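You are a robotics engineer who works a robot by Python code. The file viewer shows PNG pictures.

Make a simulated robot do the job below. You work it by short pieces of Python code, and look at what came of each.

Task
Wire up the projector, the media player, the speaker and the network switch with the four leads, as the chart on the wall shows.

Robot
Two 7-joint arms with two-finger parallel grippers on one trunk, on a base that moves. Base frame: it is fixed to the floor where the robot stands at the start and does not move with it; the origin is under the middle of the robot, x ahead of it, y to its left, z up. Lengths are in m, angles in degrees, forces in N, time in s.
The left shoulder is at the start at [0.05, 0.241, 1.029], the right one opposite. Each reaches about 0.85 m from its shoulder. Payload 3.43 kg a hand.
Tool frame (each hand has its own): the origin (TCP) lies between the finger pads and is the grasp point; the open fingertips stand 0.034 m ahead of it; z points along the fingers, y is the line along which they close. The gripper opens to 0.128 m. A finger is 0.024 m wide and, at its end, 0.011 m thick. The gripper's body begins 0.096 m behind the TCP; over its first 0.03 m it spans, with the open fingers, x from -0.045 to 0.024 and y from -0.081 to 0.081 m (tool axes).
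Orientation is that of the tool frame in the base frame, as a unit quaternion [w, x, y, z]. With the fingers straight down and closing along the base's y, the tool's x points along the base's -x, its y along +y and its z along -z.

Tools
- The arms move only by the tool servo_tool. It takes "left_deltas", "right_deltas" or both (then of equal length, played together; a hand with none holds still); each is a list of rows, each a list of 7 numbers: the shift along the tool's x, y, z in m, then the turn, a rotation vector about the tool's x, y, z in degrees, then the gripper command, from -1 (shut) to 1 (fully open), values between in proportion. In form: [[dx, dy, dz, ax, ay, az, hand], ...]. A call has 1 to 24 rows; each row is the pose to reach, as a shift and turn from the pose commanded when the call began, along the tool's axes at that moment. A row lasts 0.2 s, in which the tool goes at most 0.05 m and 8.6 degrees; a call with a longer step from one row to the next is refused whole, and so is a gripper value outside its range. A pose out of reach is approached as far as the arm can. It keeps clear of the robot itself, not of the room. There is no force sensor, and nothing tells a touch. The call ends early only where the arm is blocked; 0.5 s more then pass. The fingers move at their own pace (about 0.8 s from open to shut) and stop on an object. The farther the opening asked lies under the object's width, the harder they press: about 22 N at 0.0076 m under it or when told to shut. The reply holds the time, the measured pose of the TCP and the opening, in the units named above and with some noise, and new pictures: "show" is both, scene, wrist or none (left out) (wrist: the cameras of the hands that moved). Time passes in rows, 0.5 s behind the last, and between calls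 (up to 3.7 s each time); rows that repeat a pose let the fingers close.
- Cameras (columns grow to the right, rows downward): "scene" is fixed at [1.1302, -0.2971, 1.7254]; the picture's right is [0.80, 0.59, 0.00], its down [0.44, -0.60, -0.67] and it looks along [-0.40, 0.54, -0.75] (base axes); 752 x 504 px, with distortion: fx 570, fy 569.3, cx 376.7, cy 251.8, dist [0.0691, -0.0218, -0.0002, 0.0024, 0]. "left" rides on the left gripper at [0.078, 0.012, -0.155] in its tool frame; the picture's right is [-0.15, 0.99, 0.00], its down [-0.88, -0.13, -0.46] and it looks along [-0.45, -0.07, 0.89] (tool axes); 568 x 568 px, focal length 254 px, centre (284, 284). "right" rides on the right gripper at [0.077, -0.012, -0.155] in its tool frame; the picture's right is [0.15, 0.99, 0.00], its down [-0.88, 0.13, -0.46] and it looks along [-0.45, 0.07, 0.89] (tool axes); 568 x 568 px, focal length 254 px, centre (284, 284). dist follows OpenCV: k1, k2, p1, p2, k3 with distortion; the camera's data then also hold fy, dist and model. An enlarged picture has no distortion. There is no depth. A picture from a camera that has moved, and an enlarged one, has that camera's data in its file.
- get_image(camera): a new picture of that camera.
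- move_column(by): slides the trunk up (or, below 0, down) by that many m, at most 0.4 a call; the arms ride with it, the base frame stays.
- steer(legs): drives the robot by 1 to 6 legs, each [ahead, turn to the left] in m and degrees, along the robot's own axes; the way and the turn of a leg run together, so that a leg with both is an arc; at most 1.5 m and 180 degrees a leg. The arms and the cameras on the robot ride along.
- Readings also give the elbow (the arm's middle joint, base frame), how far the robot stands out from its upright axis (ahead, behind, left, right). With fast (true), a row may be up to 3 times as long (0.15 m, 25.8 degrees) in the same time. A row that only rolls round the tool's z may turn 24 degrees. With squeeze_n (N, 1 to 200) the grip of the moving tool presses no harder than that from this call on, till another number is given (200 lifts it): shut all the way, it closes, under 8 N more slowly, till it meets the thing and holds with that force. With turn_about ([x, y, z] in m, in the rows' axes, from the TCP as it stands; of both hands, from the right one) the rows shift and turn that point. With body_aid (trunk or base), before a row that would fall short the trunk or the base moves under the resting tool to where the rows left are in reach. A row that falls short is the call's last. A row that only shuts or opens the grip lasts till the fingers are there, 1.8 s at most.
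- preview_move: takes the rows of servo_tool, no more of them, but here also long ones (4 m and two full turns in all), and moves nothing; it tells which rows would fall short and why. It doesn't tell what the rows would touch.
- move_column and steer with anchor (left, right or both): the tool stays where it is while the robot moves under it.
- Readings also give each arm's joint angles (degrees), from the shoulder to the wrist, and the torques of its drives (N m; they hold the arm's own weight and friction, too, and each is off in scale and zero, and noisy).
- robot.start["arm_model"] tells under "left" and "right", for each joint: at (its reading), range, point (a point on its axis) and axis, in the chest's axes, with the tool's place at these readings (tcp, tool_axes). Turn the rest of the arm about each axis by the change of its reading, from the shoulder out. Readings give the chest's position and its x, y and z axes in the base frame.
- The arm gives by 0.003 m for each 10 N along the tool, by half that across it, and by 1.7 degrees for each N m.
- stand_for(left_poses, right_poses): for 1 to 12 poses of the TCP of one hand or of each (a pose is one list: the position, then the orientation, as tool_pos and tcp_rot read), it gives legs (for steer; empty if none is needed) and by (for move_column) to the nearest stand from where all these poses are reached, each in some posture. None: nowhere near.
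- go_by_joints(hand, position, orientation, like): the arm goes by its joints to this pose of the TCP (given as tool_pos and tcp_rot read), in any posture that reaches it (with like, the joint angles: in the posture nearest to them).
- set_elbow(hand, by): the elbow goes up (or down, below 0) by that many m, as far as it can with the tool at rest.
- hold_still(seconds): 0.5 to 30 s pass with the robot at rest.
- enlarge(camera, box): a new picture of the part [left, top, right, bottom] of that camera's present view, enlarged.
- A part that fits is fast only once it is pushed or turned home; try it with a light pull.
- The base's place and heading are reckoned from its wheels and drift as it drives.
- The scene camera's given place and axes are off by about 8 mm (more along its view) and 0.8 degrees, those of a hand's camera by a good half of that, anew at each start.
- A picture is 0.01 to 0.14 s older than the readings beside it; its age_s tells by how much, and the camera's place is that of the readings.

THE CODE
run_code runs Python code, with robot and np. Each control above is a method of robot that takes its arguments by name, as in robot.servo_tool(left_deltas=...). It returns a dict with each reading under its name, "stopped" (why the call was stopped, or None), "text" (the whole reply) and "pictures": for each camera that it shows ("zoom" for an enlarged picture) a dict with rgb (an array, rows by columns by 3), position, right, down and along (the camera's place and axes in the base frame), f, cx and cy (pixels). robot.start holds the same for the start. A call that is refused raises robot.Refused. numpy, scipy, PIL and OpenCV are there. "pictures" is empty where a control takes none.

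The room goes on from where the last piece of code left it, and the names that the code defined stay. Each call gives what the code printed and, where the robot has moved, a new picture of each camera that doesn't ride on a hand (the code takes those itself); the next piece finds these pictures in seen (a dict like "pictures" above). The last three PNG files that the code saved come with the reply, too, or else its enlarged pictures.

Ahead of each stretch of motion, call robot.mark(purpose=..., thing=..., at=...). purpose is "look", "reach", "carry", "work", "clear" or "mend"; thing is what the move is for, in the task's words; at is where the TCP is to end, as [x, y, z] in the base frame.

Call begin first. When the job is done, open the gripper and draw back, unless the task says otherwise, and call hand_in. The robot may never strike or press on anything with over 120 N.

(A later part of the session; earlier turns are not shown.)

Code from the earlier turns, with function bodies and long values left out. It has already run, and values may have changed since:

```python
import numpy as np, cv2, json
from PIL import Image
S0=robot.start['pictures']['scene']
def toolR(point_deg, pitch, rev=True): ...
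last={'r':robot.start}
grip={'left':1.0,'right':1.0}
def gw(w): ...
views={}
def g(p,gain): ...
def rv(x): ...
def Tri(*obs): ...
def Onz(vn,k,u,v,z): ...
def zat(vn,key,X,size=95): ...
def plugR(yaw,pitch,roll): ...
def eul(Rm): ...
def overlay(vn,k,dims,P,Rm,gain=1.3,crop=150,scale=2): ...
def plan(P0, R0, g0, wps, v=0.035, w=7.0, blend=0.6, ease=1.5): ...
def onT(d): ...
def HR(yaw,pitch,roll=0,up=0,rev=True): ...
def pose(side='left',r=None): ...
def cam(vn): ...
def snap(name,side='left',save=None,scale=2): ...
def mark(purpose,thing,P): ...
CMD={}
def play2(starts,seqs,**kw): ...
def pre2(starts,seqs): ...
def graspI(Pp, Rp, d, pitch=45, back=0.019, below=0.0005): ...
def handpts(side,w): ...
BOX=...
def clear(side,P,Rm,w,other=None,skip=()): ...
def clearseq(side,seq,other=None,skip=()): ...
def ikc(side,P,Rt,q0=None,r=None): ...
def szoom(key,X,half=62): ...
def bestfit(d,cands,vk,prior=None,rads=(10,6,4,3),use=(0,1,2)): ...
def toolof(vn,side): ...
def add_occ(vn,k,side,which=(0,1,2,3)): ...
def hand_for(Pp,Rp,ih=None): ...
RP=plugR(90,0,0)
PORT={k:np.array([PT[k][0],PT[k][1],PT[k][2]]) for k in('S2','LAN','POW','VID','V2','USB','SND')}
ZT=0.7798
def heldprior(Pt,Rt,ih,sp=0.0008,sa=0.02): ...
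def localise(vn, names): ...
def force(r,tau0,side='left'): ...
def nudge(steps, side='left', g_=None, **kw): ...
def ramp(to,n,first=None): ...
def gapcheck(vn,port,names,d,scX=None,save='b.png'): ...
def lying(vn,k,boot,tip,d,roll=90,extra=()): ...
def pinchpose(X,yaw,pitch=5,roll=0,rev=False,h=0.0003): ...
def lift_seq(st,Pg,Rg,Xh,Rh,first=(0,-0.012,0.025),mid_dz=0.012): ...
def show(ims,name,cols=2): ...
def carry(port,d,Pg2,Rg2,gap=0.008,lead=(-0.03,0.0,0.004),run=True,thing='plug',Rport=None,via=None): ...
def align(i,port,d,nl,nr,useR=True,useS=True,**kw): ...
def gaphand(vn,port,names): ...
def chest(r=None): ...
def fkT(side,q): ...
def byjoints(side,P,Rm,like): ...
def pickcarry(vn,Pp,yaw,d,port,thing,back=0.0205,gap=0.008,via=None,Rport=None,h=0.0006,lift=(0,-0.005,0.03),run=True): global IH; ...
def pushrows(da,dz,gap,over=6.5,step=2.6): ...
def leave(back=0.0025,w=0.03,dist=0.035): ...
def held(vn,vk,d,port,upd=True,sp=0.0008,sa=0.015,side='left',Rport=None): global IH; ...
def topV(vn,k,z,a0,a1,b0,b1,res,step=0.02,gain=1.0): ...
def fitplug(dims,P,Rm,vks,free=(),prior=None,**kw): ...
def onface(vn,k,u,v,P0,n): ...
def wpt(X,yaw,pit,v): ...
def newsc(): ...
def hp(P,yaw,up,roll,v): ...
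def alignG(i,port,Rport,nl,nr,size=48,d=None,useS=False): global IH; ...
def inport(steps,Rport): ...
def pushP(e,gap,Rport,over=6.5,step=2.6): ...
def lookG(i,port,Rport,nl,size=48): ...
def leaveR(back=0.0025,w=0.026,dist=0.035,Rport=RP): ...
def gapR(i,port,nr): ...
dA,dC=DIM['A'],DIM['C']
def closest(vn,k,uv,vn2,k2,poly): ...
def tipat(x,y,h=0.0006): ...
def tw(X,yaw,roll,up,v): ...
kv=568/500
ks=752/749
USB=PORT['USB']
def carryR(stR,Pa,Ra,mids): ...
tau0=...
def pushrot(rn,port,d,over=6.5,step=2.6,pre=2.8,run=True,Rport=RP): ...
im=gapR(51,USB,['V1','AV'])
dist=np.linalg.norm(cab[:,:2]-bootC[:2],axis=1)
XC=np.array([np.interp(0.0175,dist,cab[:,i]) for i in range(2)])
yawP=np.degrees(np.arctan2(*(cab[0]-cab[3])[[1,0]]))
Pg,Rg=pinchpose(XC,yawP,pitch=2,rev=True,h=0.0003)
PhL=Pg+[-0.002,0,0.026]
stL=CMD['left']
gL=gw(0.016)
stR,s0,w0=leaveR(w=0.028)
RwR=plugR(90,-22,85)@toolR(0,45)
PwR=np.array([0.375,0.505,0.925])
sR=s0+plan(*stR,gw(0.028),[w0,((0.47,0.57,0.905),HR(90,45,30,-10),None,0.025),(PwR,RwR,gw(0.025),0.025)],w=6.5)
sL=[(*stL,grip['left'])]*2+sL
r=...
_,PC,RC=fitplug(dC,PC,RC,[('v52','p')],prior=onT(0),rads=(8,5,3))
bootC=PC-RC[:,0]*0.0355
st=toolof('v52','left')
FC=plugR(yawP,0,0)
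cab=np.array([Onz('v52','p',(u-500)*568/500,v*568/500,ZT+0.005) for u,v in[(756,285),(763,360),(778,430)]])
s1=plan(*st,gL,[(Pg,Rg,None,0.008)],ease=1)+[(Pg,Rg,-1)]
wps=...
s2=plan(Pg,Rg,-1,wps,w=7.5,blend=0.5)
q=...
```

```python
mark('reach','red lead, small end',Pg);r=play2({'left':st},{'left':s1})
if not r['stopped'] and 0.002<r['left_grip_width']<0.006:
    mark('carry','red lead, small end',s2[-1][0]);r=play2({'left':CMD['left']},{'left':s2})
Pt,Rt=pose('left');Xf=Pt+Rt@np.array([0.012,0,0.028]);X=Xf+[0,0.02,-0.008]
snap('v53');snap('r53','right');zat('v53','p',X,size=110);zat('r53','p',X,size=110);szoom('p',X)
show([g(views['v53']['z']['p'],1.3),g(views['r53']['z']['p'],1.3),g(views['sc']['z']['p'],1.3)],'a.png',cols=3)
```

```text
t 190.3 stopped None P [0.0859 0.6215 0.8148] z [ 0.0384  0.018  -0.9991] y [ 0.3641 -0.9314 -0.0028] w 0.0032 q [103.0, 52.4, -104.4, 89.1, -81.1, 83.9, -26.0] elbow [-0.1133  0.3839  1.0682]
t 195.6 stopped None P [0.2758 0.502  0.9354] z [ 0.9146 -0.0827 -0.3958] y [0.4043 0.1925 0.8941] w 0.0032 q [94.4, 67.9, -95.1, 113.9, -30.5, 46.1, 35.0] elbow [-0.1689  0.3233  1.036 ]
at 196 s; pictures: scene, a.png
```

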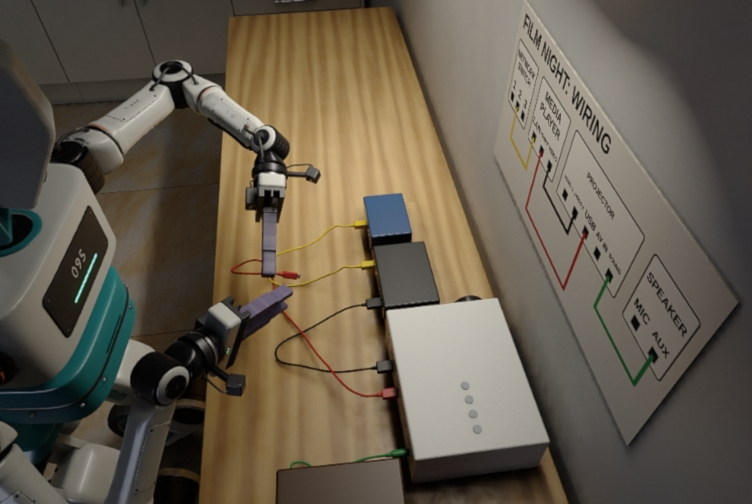

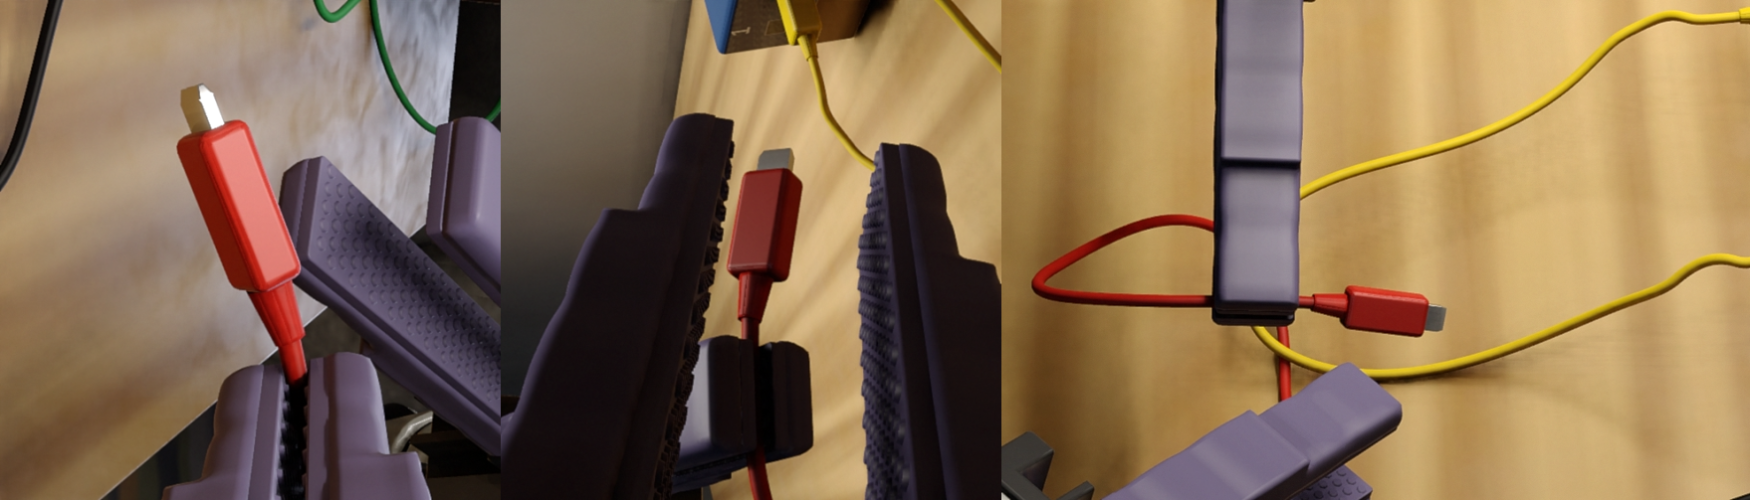

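```python
Xb,e1=Tri(('v53','p',289*kv,340*kv),('sc','p',(1313-1001)*ks,301*ks),('r53','p',(750-500)*kv,317*kv));Xt,e2=Tri(('v53','p',195*kv,88*kv),('sc','p',(1445-1001)*ks,319*ks),('r53','p',(778-500)*kv,149*kv));print(Xb,e1,Xt,e2,np.linalg.norm(Xt-Xb))
u=(Xt-Xb)/np.linalg.norm(Xt-Xb);yw,up=np.degrees(np.arctan2(u[1],u[0])),np.degrees(np.arcsin(u[2]));print(yw,up)
add_occ('sc','p','left');add_occ('r53','p','left');vk=[('v53','p'),('r53','p'),('sc','p')]
Pp,Rp=bestfit(dC,[(Xb+u*0.0355,plugR(yw,up,ro)) for ro in(30,50,70,90,110)],vk,rads=(10,6,4,3))
show([overlay(*x,dC,Pp,Rp,crop=160,scale=2) for x in vk],'a.png',cols=3)
stR=CMD['right'];stL=CMD['left'];PL,RL=pose('left')
for mis in(0,8,15):
    Rp2=Rp@plugR(0,0,mis);Pi,Ri=graspI(Pp,Rp2,dC,back=0.020,below=0.002);q=ikc('right',Pi,Ri);print(clear('right',Pi,Ri,0.024,('left',PL,RL,0.004)))
```

```text
[0.3034 0.5165 0.9195] [0.0005, 0.0004, 0.0006] [0.3024 0.5552 0.9028] [0.0005, 0.0005, 0.0007] 0.042122631608446384
91.50683159680334 -23.28941334780819
   0.713 [0.3028 0.5489 0.9054] [ 92.5 -23.5  54. ]
   0.712 [0.3028 0.5489 0.9054] [ 92.5 -23.5  54. ]
   0.584 [0.3024 0.549  0.9055] [ 92.8 -23.5  15.7]
right [  67   22  -53  119 -118   80  106] err 0.0 elbow [0.71 0.35 0.93] wrist [0.47 0.42 1.09]
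{'switch': 0.20972459025724866, 'player': 0.1664739610364233, 'riser': 0.1810984580645258, 'proj': 0.172104722196742, 'spk': 0.1896337978581255, 'table': 0.11241822431342752, 'hand': 0.007240316279239267}
right [  60   23  -49  122 -122   76  109] err 0.0 elbow [0.71 0.34 0.89] wrist [0.48 0.41 1.07]
{'switch': 0.21177937305574704, 'player': 0.16638111459843863, 'riser': 0.1809975003283603, 'proj': 0.17307563053180613, 'spk': 0.16726580796842488, 'table': 0.11153802979192928, 'hand': 0.007442420028763555}
right [  53   24  -46  125 -127   73  111] err 0.0 elbow [0.71 0.32 0.86] wrist [0.49 0.4  1.05]
{'switch': 0.2136036172399887, 'player': 0.16629937511299675, 'riser': 0.18097141962550775, 'proj': 0.17327942525550286, 'spk': 0.15459241978392735, 'table': 0.10989519681684168, 'hand': 0.007376397823925424}
at 196 s; pictures: a.png
```

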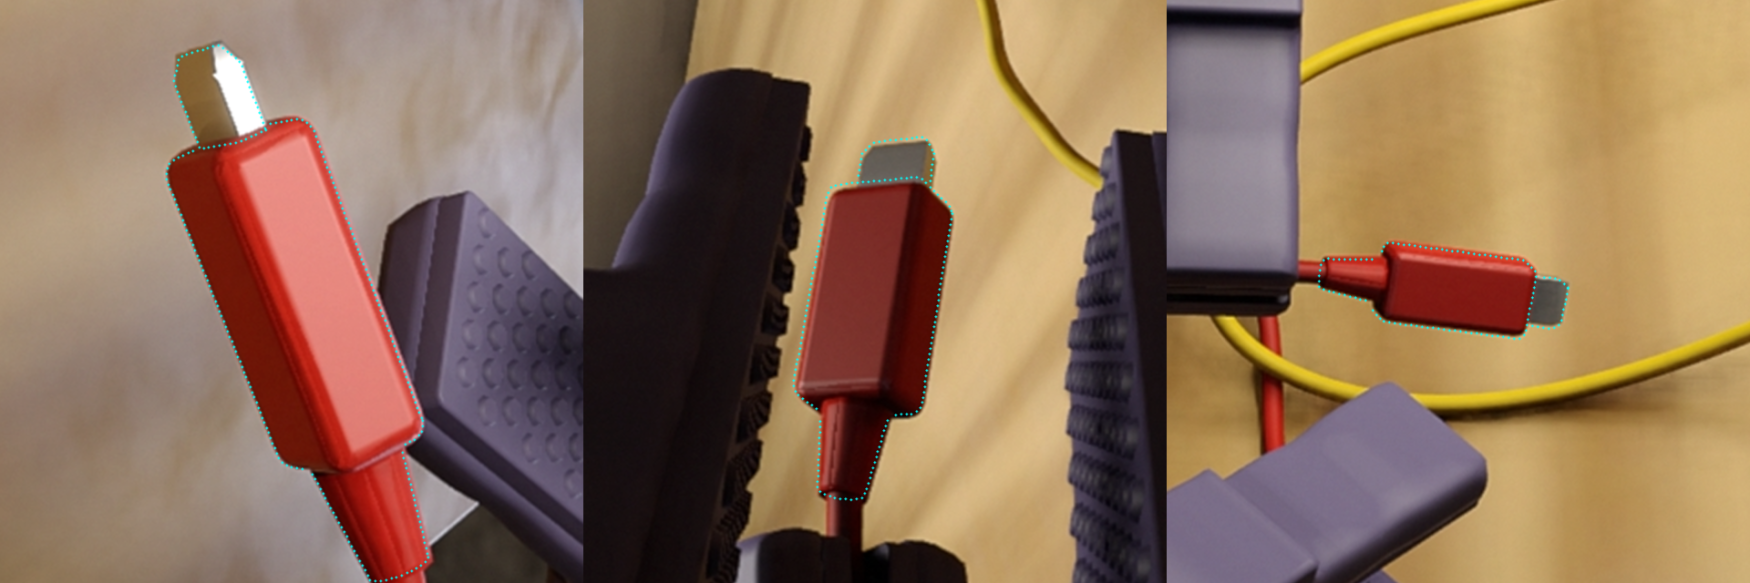

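```python
POW=PORT['POW']
Rp2=Rp@plugR(0,0,2);Pi,Ri=graspI(Pp,Rp2,dC,back=0.0205,below=0.002);IH=(Ri.T@(Pp-Pi),Ri.T@Rp2)
s1=plan(*stR,gw(0.025),[(Pi-Ri[:,2]*0.025,Ri,None,0.02),(Pi,Ri,None,0.01)])+[(Pi,Ri,-1)]
Pa,Ra=hand_for(POW-[0,0.0067+0.006,0],RP)
s2=carryR((Pi,Ri),Pa,Ra,[hp((0.305,0.585,0.892),91,-17,40,0.015),hp((0.288,0.635,0.858),90,-6,12,0.022)])
clearseq('right',s1[:-1],[(PL,RL,-1)])
if pre2({'right':stR},{'right':s1+s2}):
    mark('reach','red lead, small plug',Pi);r=play2({'right':stR},{'right':s1});print(Pi)
    snap('r54','right');zat('r54','p',Pp-Rp[:,0]*0.01,size=100);snap('v54');zat('v54','p',Pp-Rp[:,0]*0.015,size=110);szoom('p',X)
    show([g(views['v54']['z']['p'],1.3),g(views['r54']['z']['p'],1.3),g(views['sc']['z']['p'],1.3)],'a.png',cols=3)
```

```text
right clear {'hand': (0.007, 5)}
23 rows: every row is in reach
t 198.5 stopped None P [0.3264 0.5239 0.9342] z [-0.6045  0.4667 -0.6455] y [ 0.573  -0.3081 -0.7594] w 0.0122 q [58.4, 16.1, -43.9, 119.7, -123.7, 87.2, 101.8] elbow [0.6772 0.3495 0.881 ]
[0.3258 0.5227 0.9332]
at 199 s; pictures: scene, a.png
```

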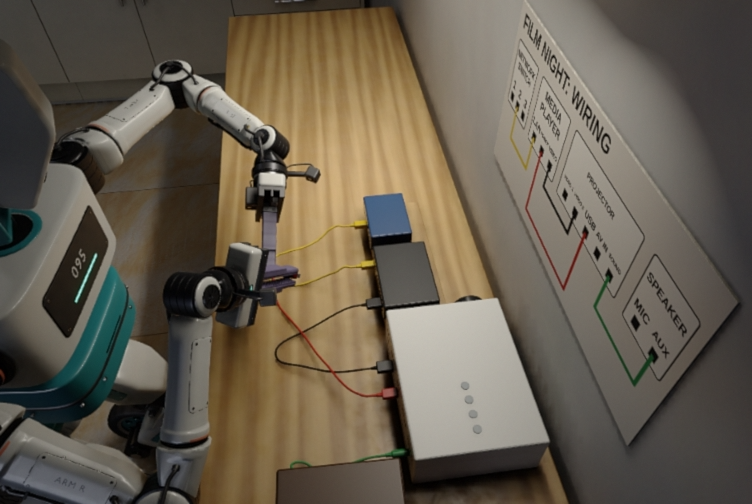

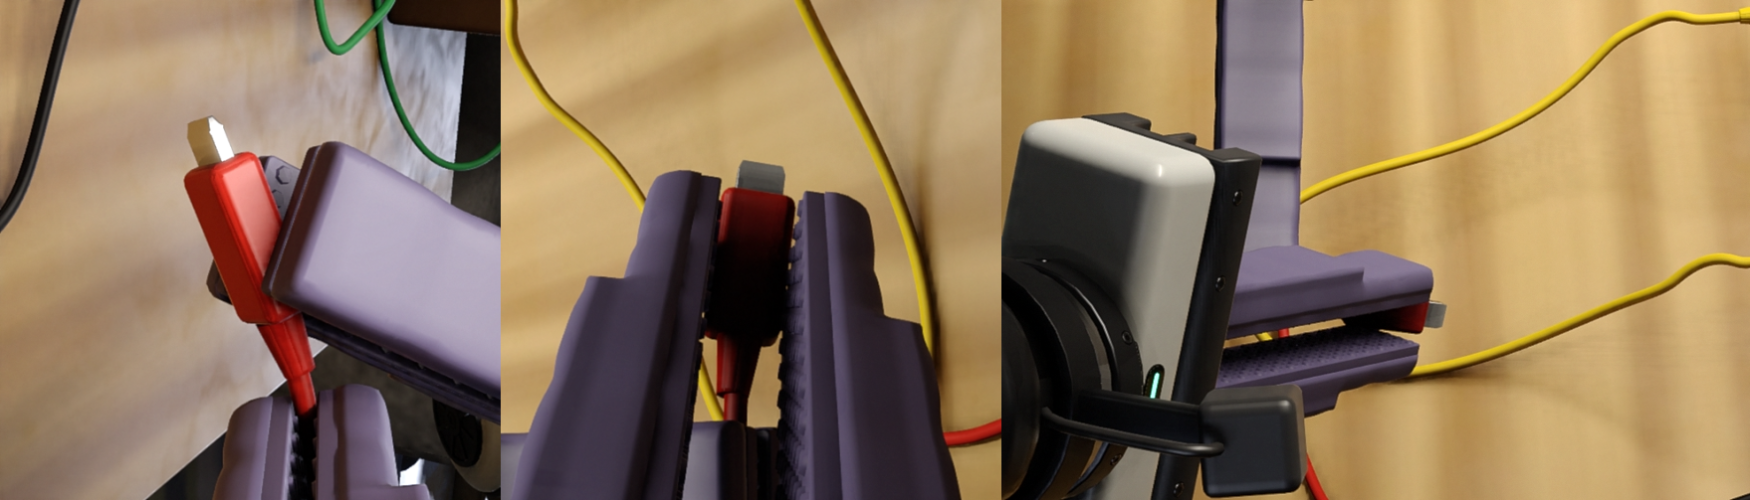

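```python
Pt,Rt=toolof('r54','right');add_occ('v54','p','right')
Pq,Rq=bestfit(dC,[(Pp+Rp@np.array([0,dy,dz]),Rt@IH[1]) for dy in(-0.001,0,0.001) for dz in(-0.001,0)],[('r54','p'),('v54','p')],prior=heldprior(Pt,Rt,IH,0.003,0.05),rads=(6,4,3));print(IH[0]);IH=(Rt.T@(Pq-Pt),Rt.T@Rq);print(IH[0],eul(toolR(0,45)@IH[1]))
Pa,Ra=hand_for(POW-[0,0.0067+0.006,0],RP);stR=CMD['right']
s2=carryR(stR,Pa,Ra,[hp((0.305,0.585,0.892),91,-17,40,0.013),hp((0.288,0.635,0.858),90,-6,12,0.02)])
RL2=HR(100,0,-62,-5);PL2=np.array([0.10,0.50,0.955])
sL=plan(*stL,gw(0.010),[(stL[0]-stL[1][:,2]*0.025,stL[1],None,0.015),(PL2,RL2,gw(0.03),0.035)])
sR=[(*stR,-1)]*2+s2
clearseq('right',[(p,r_,gw(0.012)) for p,r_,_ in sR[2:]],sL[2:])
if pre2({'left':stL,'right':stR},{'left':sL,'right':sR}):
    mark('clear','red lead',PL2);r=play2({'left':stL},{'left':[(*stL,gw(0.010))]})
    mark('carry','red lead, small plug to player POWER',Pa);r=play2({'left':stL,'right':stR},{'left':sL,'right':sR});print(Pa)
    e=alignG(55,POW,RP,['S3','V1','POW'],['S1','S3','POW','V1'],size=50,d=dC,useS=True);tau0=np.array(last['r']['right_joint torques'])
    show([g(views['r55']['full'],1.2),g(views['v55']['full'],1.2)],'b.png')
```

```text
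0.838 [0.3023 0.5487 0.9056] [ 92.5 -23.8  56.4]
   0.838 [0.3023 0.5487 0.9056] [ 92.5 -23.8  56.4]
   0.837 [0.3023 0.5487 0.9056] [ 92.5 -23.8  56.4]
[ 0.0069 -0.      0.0441]
[ 0.005  -0.0001  0.0442] [-0.0701 -0.2018  0.3578]
right clear {'player': (0.015, 12), 'riser': (0.03, 12), 'table': (0.042, 12), 'hand': (0.026, 0)}
15 rows: every row is in reach
t 199.3 stopped None P [0.2769 0.5008 0.9338] z [ 0.9151 -0.083  -0.3946] y [0.4033 0.1854 0.8961] w 0.0099 q [94.1, 68.0, -95.0, 113.7, -30.3, 46.3, 34.2] elbow [-0.1689  0.3233  1.036 ]
t 203.4 stopped None P [0.1011 0.4998 0.9546] z [ 0.8792  0.1142 -0.4625] y [0.4437 0.1571 0.8823] w 0.0302 q [95.4, 93.8, -88.4, 111.3, -32.3, 65.4, 28.2] elbow [-0.218   0.194   1.0289]
t 203.4 stopped None P [0.2787 0.6577 0.8555] z [ 0.0066  0.7108 -0.7033] y [ 1.     -0.0043  0.005 ] w 0.0122 q [79.4, -5.9, -78.9, 79.5, -146.4, 87.6, 73.2] elbow [0.5573 0.4007 0.9758]
[0.278  0.6565 0.8554]
   v55 V1 [0.82 0.18] 0.99;   v55 POW [ 1.6  -0.32] 0.82;
    v55 shift [-0.7   0.42 -0.16  0.11  0.57 -0.62] cost 1.9
   r55 S1 [2.31 1.7 ] 0.89;   r55 S3 [1.74 1.75] 0.94;   r55 POW [0.83 1.67] 0.83;   r55 V1 [-0.22  1.93] 0.99;
    r55 shift [-0.85 -0.71 -0.35 -0.21  0.46  0.01] cost 1.9
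   0.782 [0.2786 0.6932 0.8275] [89.8 -0.2  0.2]
   0.779 [0.2786 0.6932 0.8275] [89.8 -0.1  0.1]
   0.778 [0.2786 0.6932 0.8275] [89.8 -0.4  0.1]
IH [ 0.0049 -0.0002  0.0448] was [ 0.005  -0.0001  0.0442]
tip-port (ahead,left,up) mm [-4.2  -0.67 -0.28] body gap 10.91 eul [89.8 -0.2  0.2]
at 203 s; pictures: scene, a.png, b.png
```

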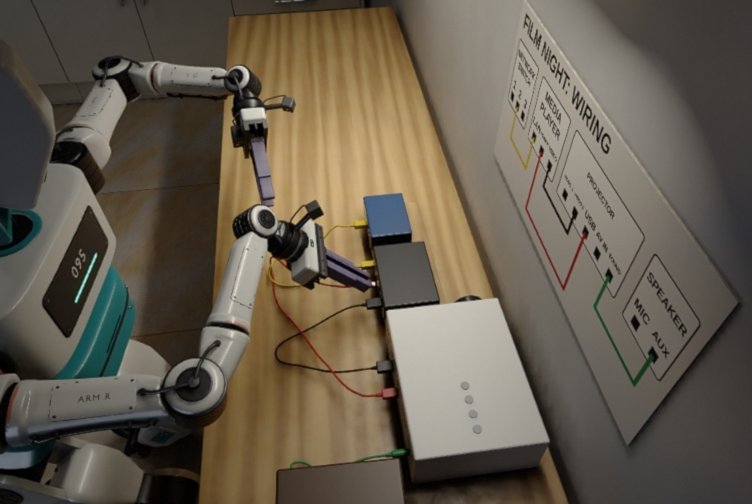

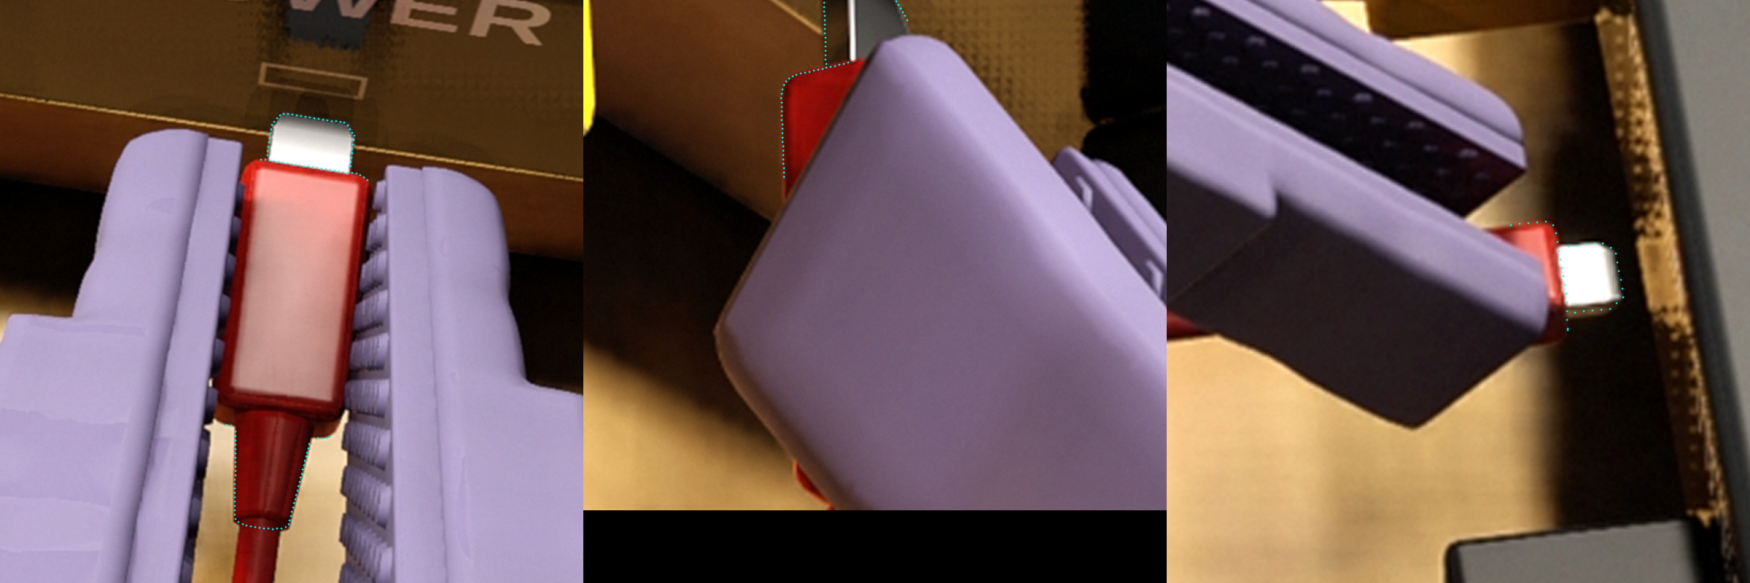

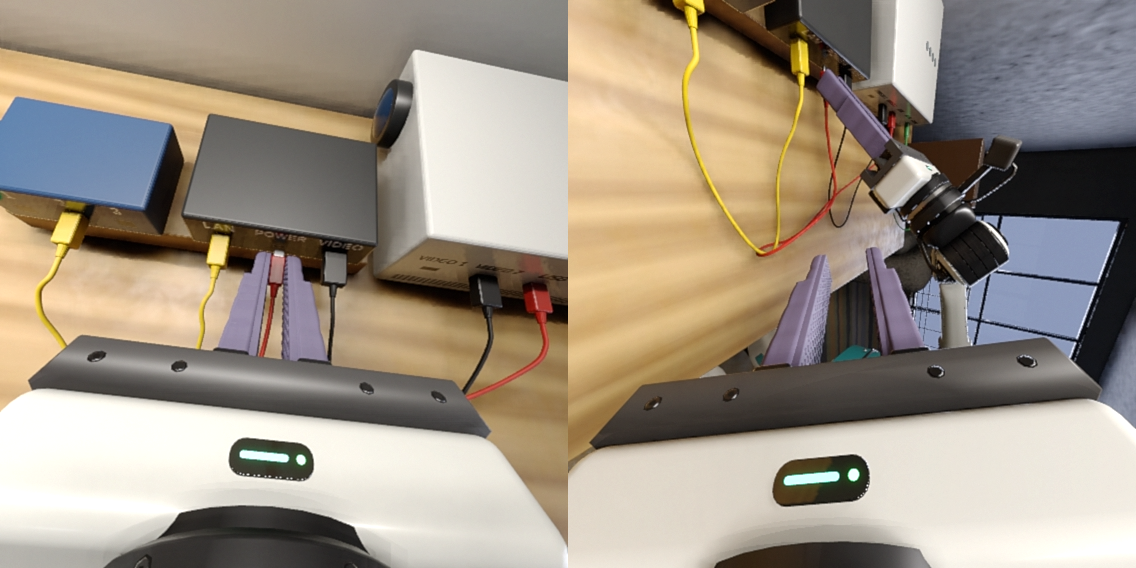

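```python
mark('work','red lead, small plug into player POWER',hand_for(POW,RP)[0])
r=pushrot('r55',POW,dC,pre=2.0,over=6.8);print(force(r,tau0,'right'))
im=gapR(56,POW,['S1','S3','V1']);szoom('h',POW-[0,0.008,0],half=40);snap('v56');zat('v56','q',POW-[0,0.008,0],size=50)
show([g(im,1.3),g(views['v56']['z']['q'],1.5),g(views['sc']['z']['h'],1.8)],'a.png',cols=3)
```

```text
shift [-0.57  2.1   0.13] turn [ 0.2 -0.2  0.2]
t 205.2 stopped None P [0.2777 0.6683 0.8569] z [ 0.0088  0.7039 -0.7102] y [ 0.9999 -0.0001  0.0122] w 0.0121 q [81.6, -6.6, -81.3, 75.7, -143.3, 84.3, 72.8] elbow [0.555  0.4    0.9886]
[-4.7 14.9 -1.1]
   r56 S1 [1.43 0.56] 0.93;   r56 S3 [1.11 0.43] 0.94;   r56 V1 [ 1.51 -0.07] 0.97;
    r56 shift [-0.95  0.09 -0.39 -0.07  1.08  1.23] cost 1.8
gap by hand [ 0.47 -0.02 -0.07]
at 205 s; pictures: scene, a.png
```

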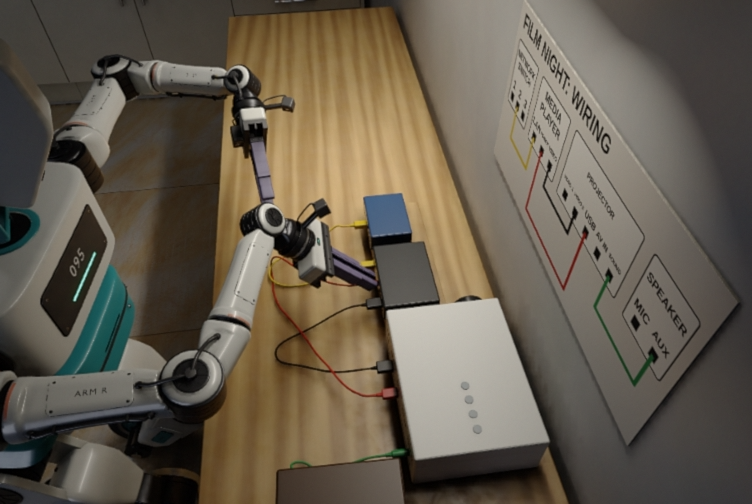

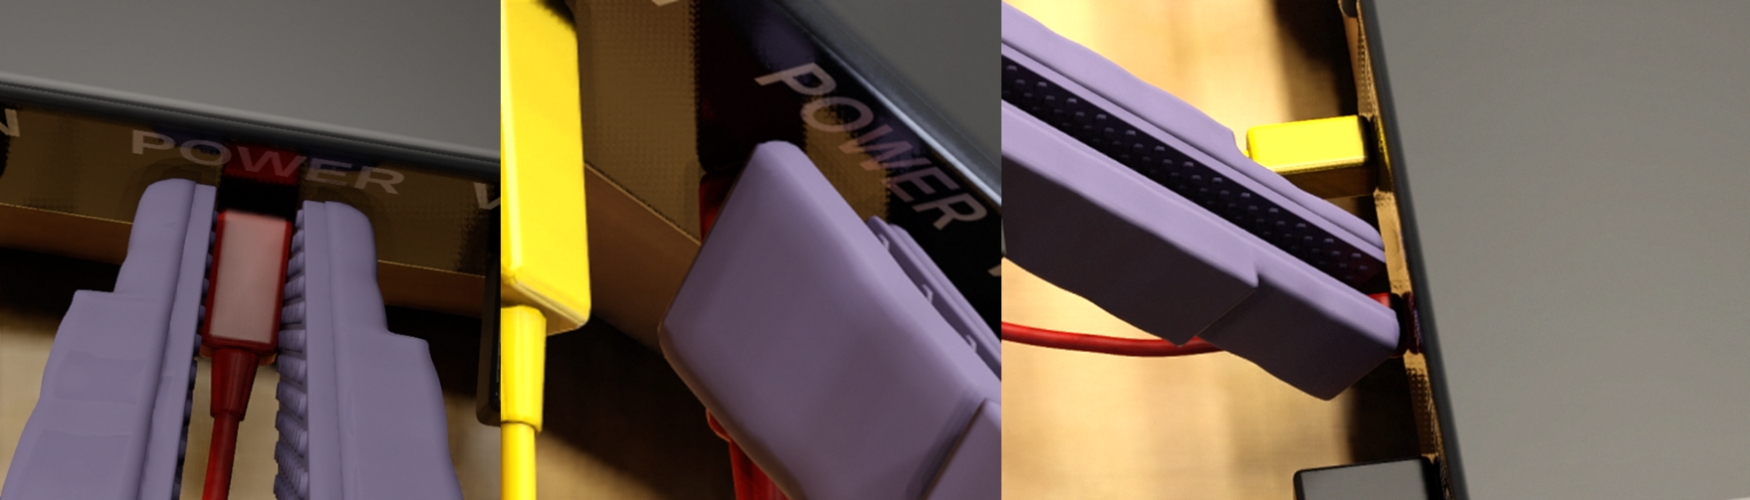

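```python
mark('work','light pull on the red plug in POWER',CMD['right'][0]-[0,0.009,0])
r=nudge(ramp([0.3,-9.2,-0.3],3),'right');print(force(r,tau0,'right'))
im=gapR(57,POW,['S1','S3','V1']);szoom('h',POW-[0,0.008,0],half=40);snap('v57');zat('v57','q',POW-[0,0.008,0],size=50)
show([g(im,1.3),g(views['v57']['z']['q'],1.5),g(views['sc']['z']['h'],1.8)],'a.png',cols=3)
szoom('s',[0.66,0.57,0.9],half=130);show([g(views['sc']['z']['s'],1.4),g(views['v57']['full'],1.2)],'b.png')
print('start top corners',[Onz('sc',None,*uv,0.995) for uv in [(278,401),(402,392),(415,484)]])
Image.fromarray(cv2.resize(S0['rgb'][330:504,200:520],None,fx=4,fy=4,interpolation=cv2.INTER_CUBIC)).save('c.png')
```

```text
t 206.2 stopped None P [0.2775 0.6682 0.8564] z [ 0.0025  0.7158 -0.6983] y [1.     0.0027 0.0064] w 0.0121 q [81.3, -5.9, -81.7, 77.5, -144.6, 84.2, 74.0] elbow [0.558  0.4028 0.9891]
[ 1.2 -5.3  0.3]
   r57 S1 [-0.42 -1.47] 0.88;   r57 S3 [-0.07 -1.57] 0.91;   r57 V1 [ 2.09 -1.94] 0.98;
    r57 shift [-0.67  0.71  0.18  0.15  0.66  0.88] cost 1.5
gap by hand [ 0.42  0.   -0.01]
start top corners [array([0.6014, 0.5192, 0.995 ]), array([0.6124, 0.6923, 0.995 ]), array([0.7404, 0.6869, 0.995 ])]
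at 206 s; pictures: scene, a.png, b.png, c.png
```

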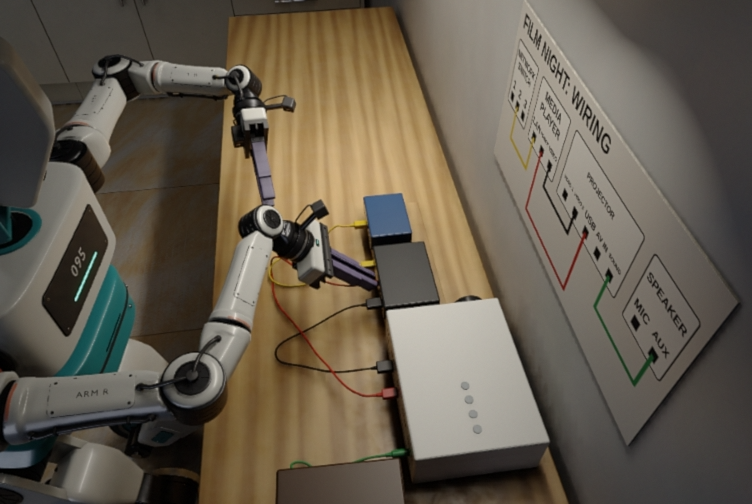

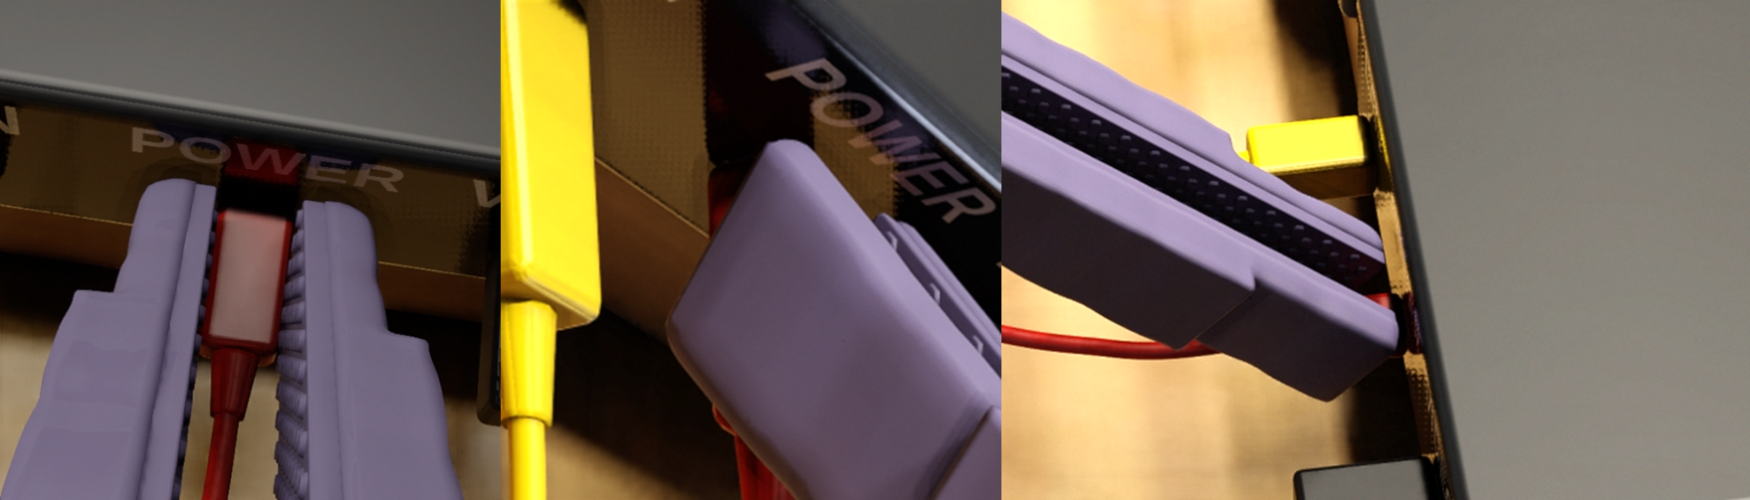

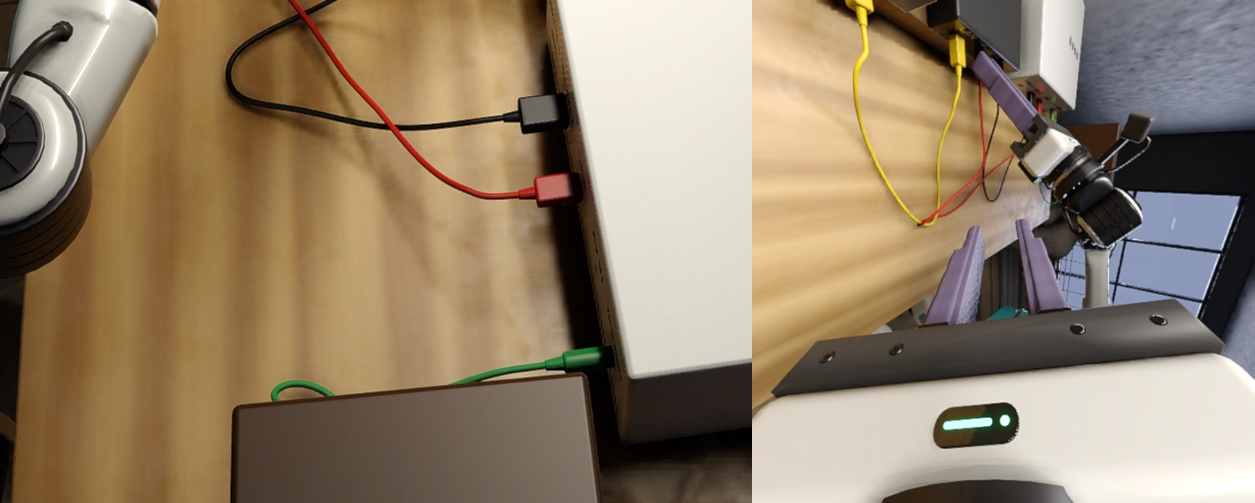

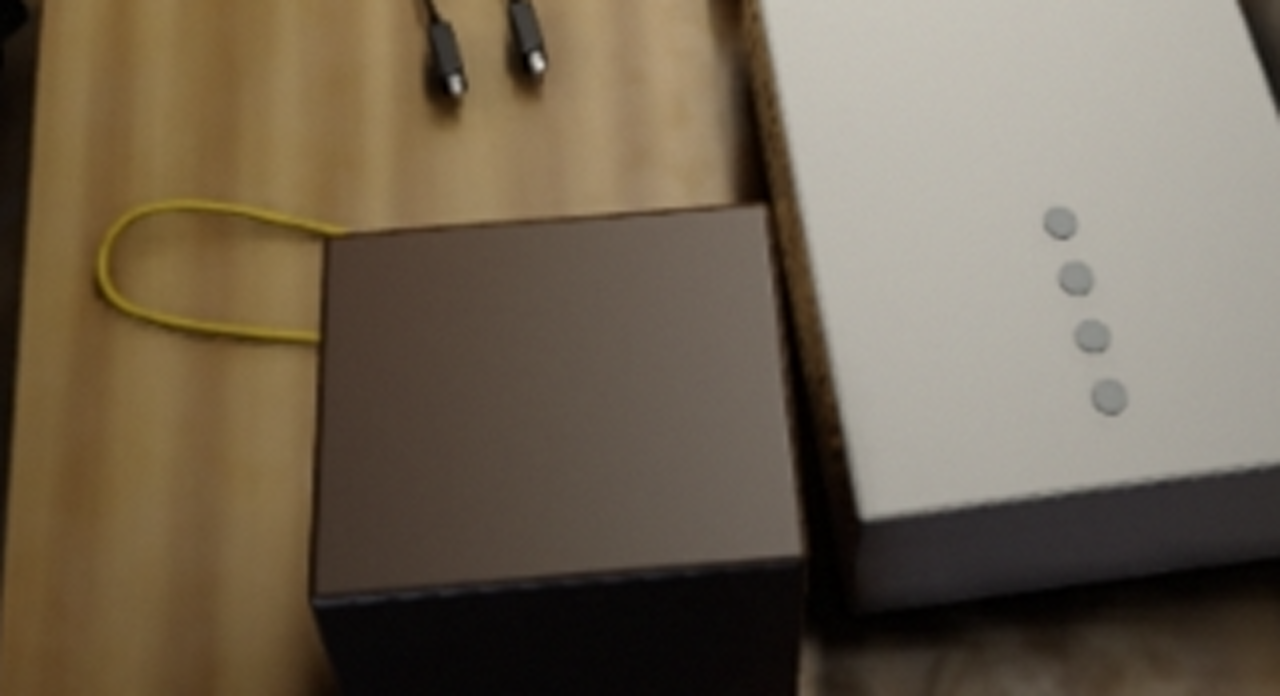

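```python
st0=np.array([Onz('sc',None,*uv,0.995) for uv in [(281.5,389),(391.5,381),(401,469.25),(277.75,480)]]);print(st0,st0.mean(0),[round(np.linalg.norm(st0[i]-st0[i-1]),4) for i in range(4)],np.degrees(np.arctan2(*(st0[1]-st0[0])[[1,0]]))-90)
nw=np.array([Onz('sc','s',*uv,0.995) for uv in [(232,405),(588,371)]]);print(nw,np.degrees(np.arctan2(*(nw[1]-nw[0])[[1,0]]))-90,np.linalg.norm(nw[1]-nw[0]),'shift',nw.mean(0)-st0[:2].mean(0))
def simpush(c,psi,pc,path,cc):
    c=np.array(c,float);pc=np.array(pc,float);rb=rv([0,0,-psi])[:2,:2]@(pc-c)
    for d_ in path:
        for _ in range(50):
            r_=rv([0,0,psi])[:2,:2]@rb;vp=np.array(d_)/50;D=cc**2+r_@r_
            v=np.array([(cc**2+r_[0]**2)*vp[0]+r_[0]*r_[1]*vp[1],r_[0]*r_[1]*vp[0]+(cc**2+r_[1]**2)*vp[1]])/D;w=(r_[0]*v[1]-r_[1]*v[0])/cc**2;c=c+v;psi+=w
    return np.round(c,4),round(np.degrees(psi),1)
for y0 in(0.015,0.025,0.035):
    for dy in(-0.005,-0.015):
        print(y0,dy,[simpush((0.7618,0.591),np.radians(-2.4),(0.8245,0.588-y0),[(-0.08,dy)],cc) for cc in(0.055,0.07,0.09)])
```

```text
[[0.5835 0.5246 0.995 ]
 [0.5932 0.6804 0.995 ]
 [0.7196 0.6726 0.995 ]
 [0.711  0.5163 0.995 ]] [0.6518 0.5985 0.995 ] [np.float64(0.1277), np.float64(0.1561), np.float64(0.1266), np.float64(0.1566)] -3.5585914568672763
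[[0.6948 0.5159 0.995 ]
 [0.702  0.6744 0.995 ]] -2.6059373169346287 0.15872483703974452 shift [ 0.1101 -0.0073  0.    ]
0.015 -0.005 [(array([0.6912, 0.6057]), np.float64(-21.6)), (array([0.6882, 0.601 ]), np.float64(-16.7)), (array([0.6858, 0.5965]), np.float64(-12.3))]
0.015 -0.015 [(array([0.6955, 0.6013]), np.float64(-27.9)), (array([0.6911, 0.5955]), np.float64(-21.5)), (array([0.6876, 0.5899]), np.float64(-15.7))]
0.025 -0.005 [(array([0.6998, 0.6103]), np.float64(-27.8)), (array([0.6946, 0.6053]), np.float64(-21.8)), (array([0.6902, 0.6001]), np.float64(-16.1))]
0.025 -0.015 [(array([0.7046, 0.6042]), np.float64(-33.0)), (array([0.6981, 0.5988]), np.float64(-26.0)), (array([0.6925, 0.593 ]), np.float64(-19.2))]
0.035 -0.005 [(array([0.7085, 0.6121]), np.float64(-31.9)), (array([0.7017, 0.6077]), np.float64(-25.6)), (array([0.6955, 0.6026]), np.float64(-19.3))]
0.035 -0.015 [(array([0.7133, 0.6046]), np.float64(-36.2)), (array([0.7055, 0.6003]), np.float64(-29.1)), (array([0.6981, 0.5949]), np.float64(-22.0))]
at 206 s; pictures: none, as the robot has not moved
```

```python
BOX['spk']=((0.694,0.829),(0.507,0.677),(0.78,1.0))
Rk=toolR(112,55);CT=np.array([0.010,-0.012,0.032])
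def con(X): return np.array(X)-Rk@CT
Pk0=con((0.836,0.573,0.822));Pk1=con((0.8247-0.036,0.573-0.006,0.822))
stR,s0,w0=leaveR(w=0.024)
wps=[w0,((0.42,0.545,0.935),toolR(90,38),None,0.04),((0.60,0.475,0.93),toolR(92,30),gw(0.004),0.04),((0.77,0.445,0.915),toolR(100,36),None,0.04),((0.865,0.48,0.875),toolR(110,48),None,0.03),(Pk0+[0.006,0,0],Rk,None,0.02)]
s1=plan(*stR,gw(0.024),wps,blend=0.7)
q=None
for w_ in wps: q=ikc('right',w_[0],w_[1],q)
clearseq('right',s1,[(*CMD['left'],grip['left'])])
s2=plan(s1[-1][0],Rk,gw(0.004),[(Pk0,Rk,None,0.008),(Pk1,Rk,None,0.006)],blend=0.3,ease=1)
# all but the finger ends against the speaker at the start of the push
Xh_=handpts('right',0.004);m=Xh_[:,2]<0.0;Xw=Xh_[m]@Rk.T+con((0.8247,0.573,0.822));b_=np.array(((0.694,0.8255),(0.507,0.677),(0.78,0.996)));print('rest of hand',np.linalg.norm(np.maximum(np.maximum(b_[:,0]-Xw,Xw-b_[:,1]),0),axis=1).min(), 'lowest body',(Xh_[Xh_[:,2]<-0.09]@Rk.T+Pk0)[:,2].min())
ok=pre2({'right':CMD['right']},{'right':s0+s1+s2})
```

```text
right [  99   -4  -97   84 -126   78   87] err 0.0 elbow [0.57 0.4  1.08] wrist [0.28 0.47 1.05]
right [ 114   24  -97  117 -107   80   88] err 0.0 elbow [0.71 0.34 1.15] wrist [0.42 0.4  1.12]
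right [113  64 -92 132 -96  82  60] err 0.0 elbow [0.86 0.2  1.09] wrist [0.6  0.36 1.13]
right [101  98 -85 125 -88  69  10] err 0.0 elbow [0.87 0.03 1.03] wrist [0.79 0.31 1.11]
right [ 86 100 -87 101 -63  48 -37] err 0.0 elbow [0.87 0.02 1.03] wrist [0.92 0.32 1.03]
right [ 74  89 -85  89 -47  36 -55] err 0.0 elbow [0.88 0.08 1.03] wrist [0.94 0.37 0.97]
right clear {'player': (0.007, 0), 'riser': (0.027, 0), 'spk': (0.003, 20), 'table': (0.022, 25)}
rest of hand 0.0011657057671559112 lowest body 0.8503644214170394
38 rows: every row is in reach
at 206 s; pictures: scene
```

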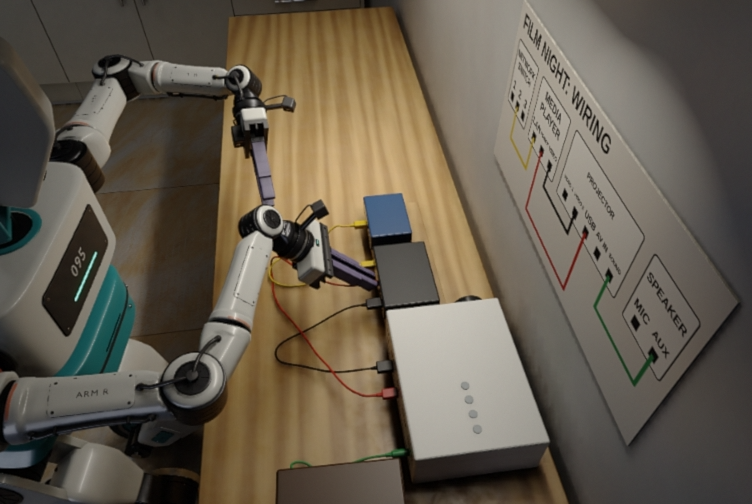

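```python
Rk=toolR(120,55)
Pk0=con((0.836,0.573,0.818));Pk1=con((0.8247-0.038,0.573-0.006,0.818))
wps=[w0,((0.42,0.545,0.935),toolR(90,38),None,0.04),((0.60,0.47,0.935),toolR(92,30),gw(0.004),0.04),((0.79,0.44,0.915),toolR(102,36),None,0.04),((0.89,0.465,0.875),toolR(114,48),None,0.03),(Pk0+[0.008,0,0],Rk,None,0.02)]
s1=plan(*stR,gw(0.024),wps,blend=0.7);clearseq('right',s1[:-2],[(*CMD['left'],grip['left'])])
s2=plan(s1[-1][0],Rk,gw(0.004),[(Pk0,Rk,None,0.008),(Pk1,Rk,None,0.006)],blend=0.3,ease=1)
Xw=Xh_[m]@Rk.T+con((0.8247,0.573,0.818));print('rest of hand',np.linalg.norm(np.maximum(np.maximum(b_[:,0]-Xw,Xw-b_[:,1]),0),axis=1).min())
mn=min(clear('right',p,r_,0.004)['spk'] for p,r_,_ in s1);print(mn)
def spkpose(key='s'):
    szoom(key,[0.70,0.59,0.95],half=110);return views['sc']['z'][key]
if mn>0.008 and pre2({'right':CMD['right']},{'right':s0+s1+s2}):
    mark('clear','red plug in POWER',w0[0]);r=play2({'right':CMD['right']},{'right':s0})
    mark('reach','speaker',s1[-1][0]);r=play2({'right':CMD['right']},{'right':s1});tau0=np.array(r['right_joint torques'])
    if not r['stopped']:
        mark('work','speaker back to its place',Pk1);r=play2({'right':CMD['right']},{'right':s2});print(Pk1,force(r,tau0,'right'))
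    snap('r58','right');show([g(spkpose(),1.4),g(views['r58']['full'],1.5)],'a.png')
```

```text
right clear {'player': (0.007, 0), 'riser': (0.027, 0), 'spk': (0.019, 24), 'table': (0.032, 24)}
rest of hand 0.005167355704646326
0.012741246115575477
40 rows: every row is in reach
t 207.0 stopped None P [0.2773 0.6681 0.8566] z [ 0.0072  0.7122 -0.7019] y [0.9999 0.0036 0.0139] w 0.0243 q [81.5, -6.3, -81.6, 76.7, -144.1, 84.4, 73.3] elbow [0.5544 0.3983 0.9872]
t 213.4 stopped None P [0.8702 0.5507 0.8273] z [-0.4065  0.7115 -0.5732] y [0.8669 0.4985 0.0039] w 0.0043 q [70.4, 85.2, -80.4, 80.2, -39.6, 45.6, -67.8] elbow [0.8805 0.1021 1.015 ]
t 215.9 stopped None P [0.8242 0.5418 0.8277] z [-0.3834  0.721  -0.5772] y [0.8784 0.4777 0.0132] w 0.0016 q [69.5, 89.1, -80.5, 94.2, -47.9, 36.7, -56.6] elbow [0.8802 0.0797 1.0226]
[0.8131 0.5453 0.8282] [-15.3   4.6  -1.8]
at 216 s; pictures: scene, a.png
```

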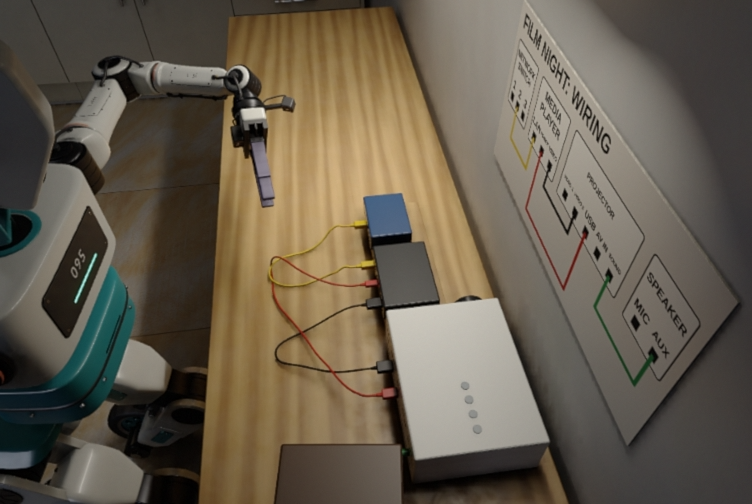

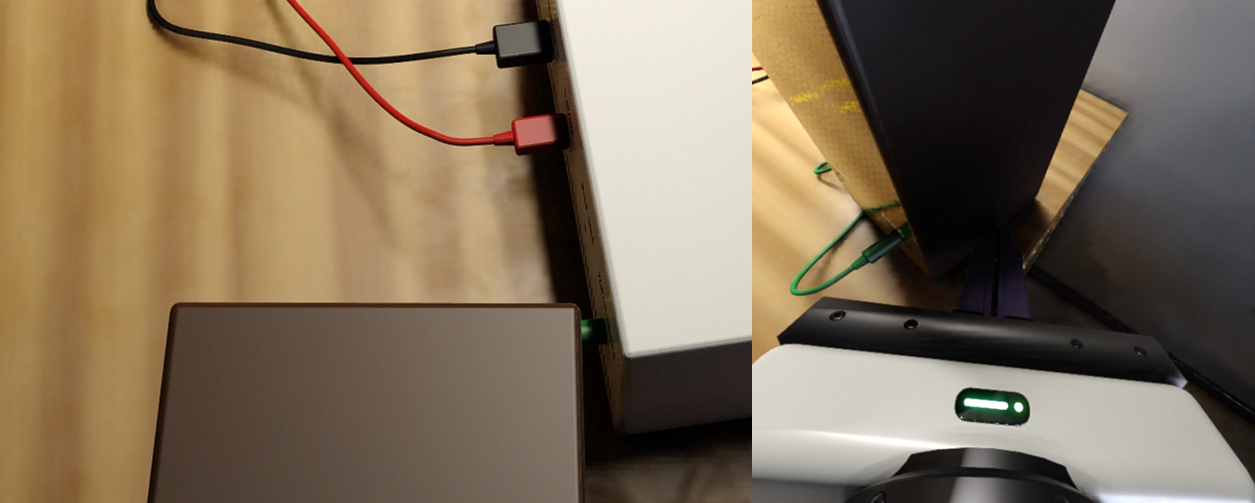

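```python
def spk_from(uvs,key='s'):
    nw=np.array([Onz('sc',key,*uv,0.995) for uv in uvs]);psi=np.arctan2(*(nw[1]-nw[0])[[1,0]])-np.pi/2;c=nw.mean(0)+rv([0,0,psi])@np.array([0.0636,0,0])
    print('centre',c,'yaw',round(np.degrees(psi),1),'len',round(np.linalg.norm(nw[1]-nw[0]),4),'from start',np.round(c-st0.mean(0),4),round(np.linalg.norm(c-st0.mean(0)),4),'corners',nw);return c[:2],psi
c_,psi=spk_from([(171,303),(580,303)])
Pt,Rt=pose('right');pc=(Pt+Rt@CT)[:2];print('contact',pc,rv([0,0,-psi])[:2,:2]@(pc-c_))
print('model of stage 1',[simpush((0.762,0.592),np.radians(-2.6),(0.8247,0.573),[pc-[0.8247,0.573]],cc) for cc in(0.055,0.07,0.09)])
for dy in(0.004,-0.002,-0.008):
    print(dy,[simpush(c_,psi,pc,[(-0.05,dy)],cc) for cc in(0.055,0.07,0.09)])
```

```text
centre [0.7365 0.5918 0.995 ] yaw -8.2 len 0.158 from start [ 0.0847 -0.0067  0.    ] 0.0849 corners [[0.6623 0.5226 0.995 ]
 [0.6847 0.679  0.995 ]]
contact [0.7986 0.5642] [ 0.0653 -0.0185]
model of stage 1 [(array([0.7396, 0.5928]), np.float64(-11.6)), (array([0.7387, 0.5908]), np.float64(-9.7)), (array([0.7378, 0.5887]), np.float64(-7.7))]
0.004 [(array([0.6925, 0.6066]), np.float64(-18.6)), (array([0.6909, 0.6042]), np.float64(-16.2)), (array([0.6896, 0.6019]), np.float64(-13.9))]
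-0.002 [(array([0.6947, 0.6037]), np.float64(-21.8)), (array([0.6926, 0.6007]), np.float64(-18.7)), (array([0.6907, 0.5977]), np.float64(-15.8))]
-0.008 [(array([0.6971, 0.6006]), np.float64(-25.0)), (array([0.6943, 0.5971]), np.float64(-21.2)), (array([0.6918, 0.5936]), np.float64(-17.6))]
at 216 s; pictures: none, as the robot has not moved
```

```python
st=CMD['right'];Pk2=st[0]+[-0.052,-0.005,0]
s2=plan(*st,gw(0.004),[(Pk2,Rk,None,0.007)],ease=1)
mark('work','speaker back to its place',Pk2);r=play2({'right':st},{'right':s2});print(force(r,tau0,'right'))
snap('r59','right');snap('v59');zat('v59','s',[0.63,0.62,0.82],size=90)
show([g(spkpose(),1.4),g(views['r59']['full'],1.5),g(views['v59']['z']['s'],1.5)],'a.png',cols=3);Image.fromarray(g(views['sc']['z']['s'],1.4)).save('b.png')
```

```text
t 218.1 stopped None P [0.7716 0.539  0.8288] z [-0.3867  0.7191 -0.5774] y [0.8766 0.481  0.012 ] w 0.0019 q [68.7, 90.0, -80.2, 104.8, -58.8, 30.5, -43.4] elbow [0.8802 0.075  1.0253]
[-14.4   7.1  -2.4]
at 218 s; pictures: scene, a.png, b.png
```

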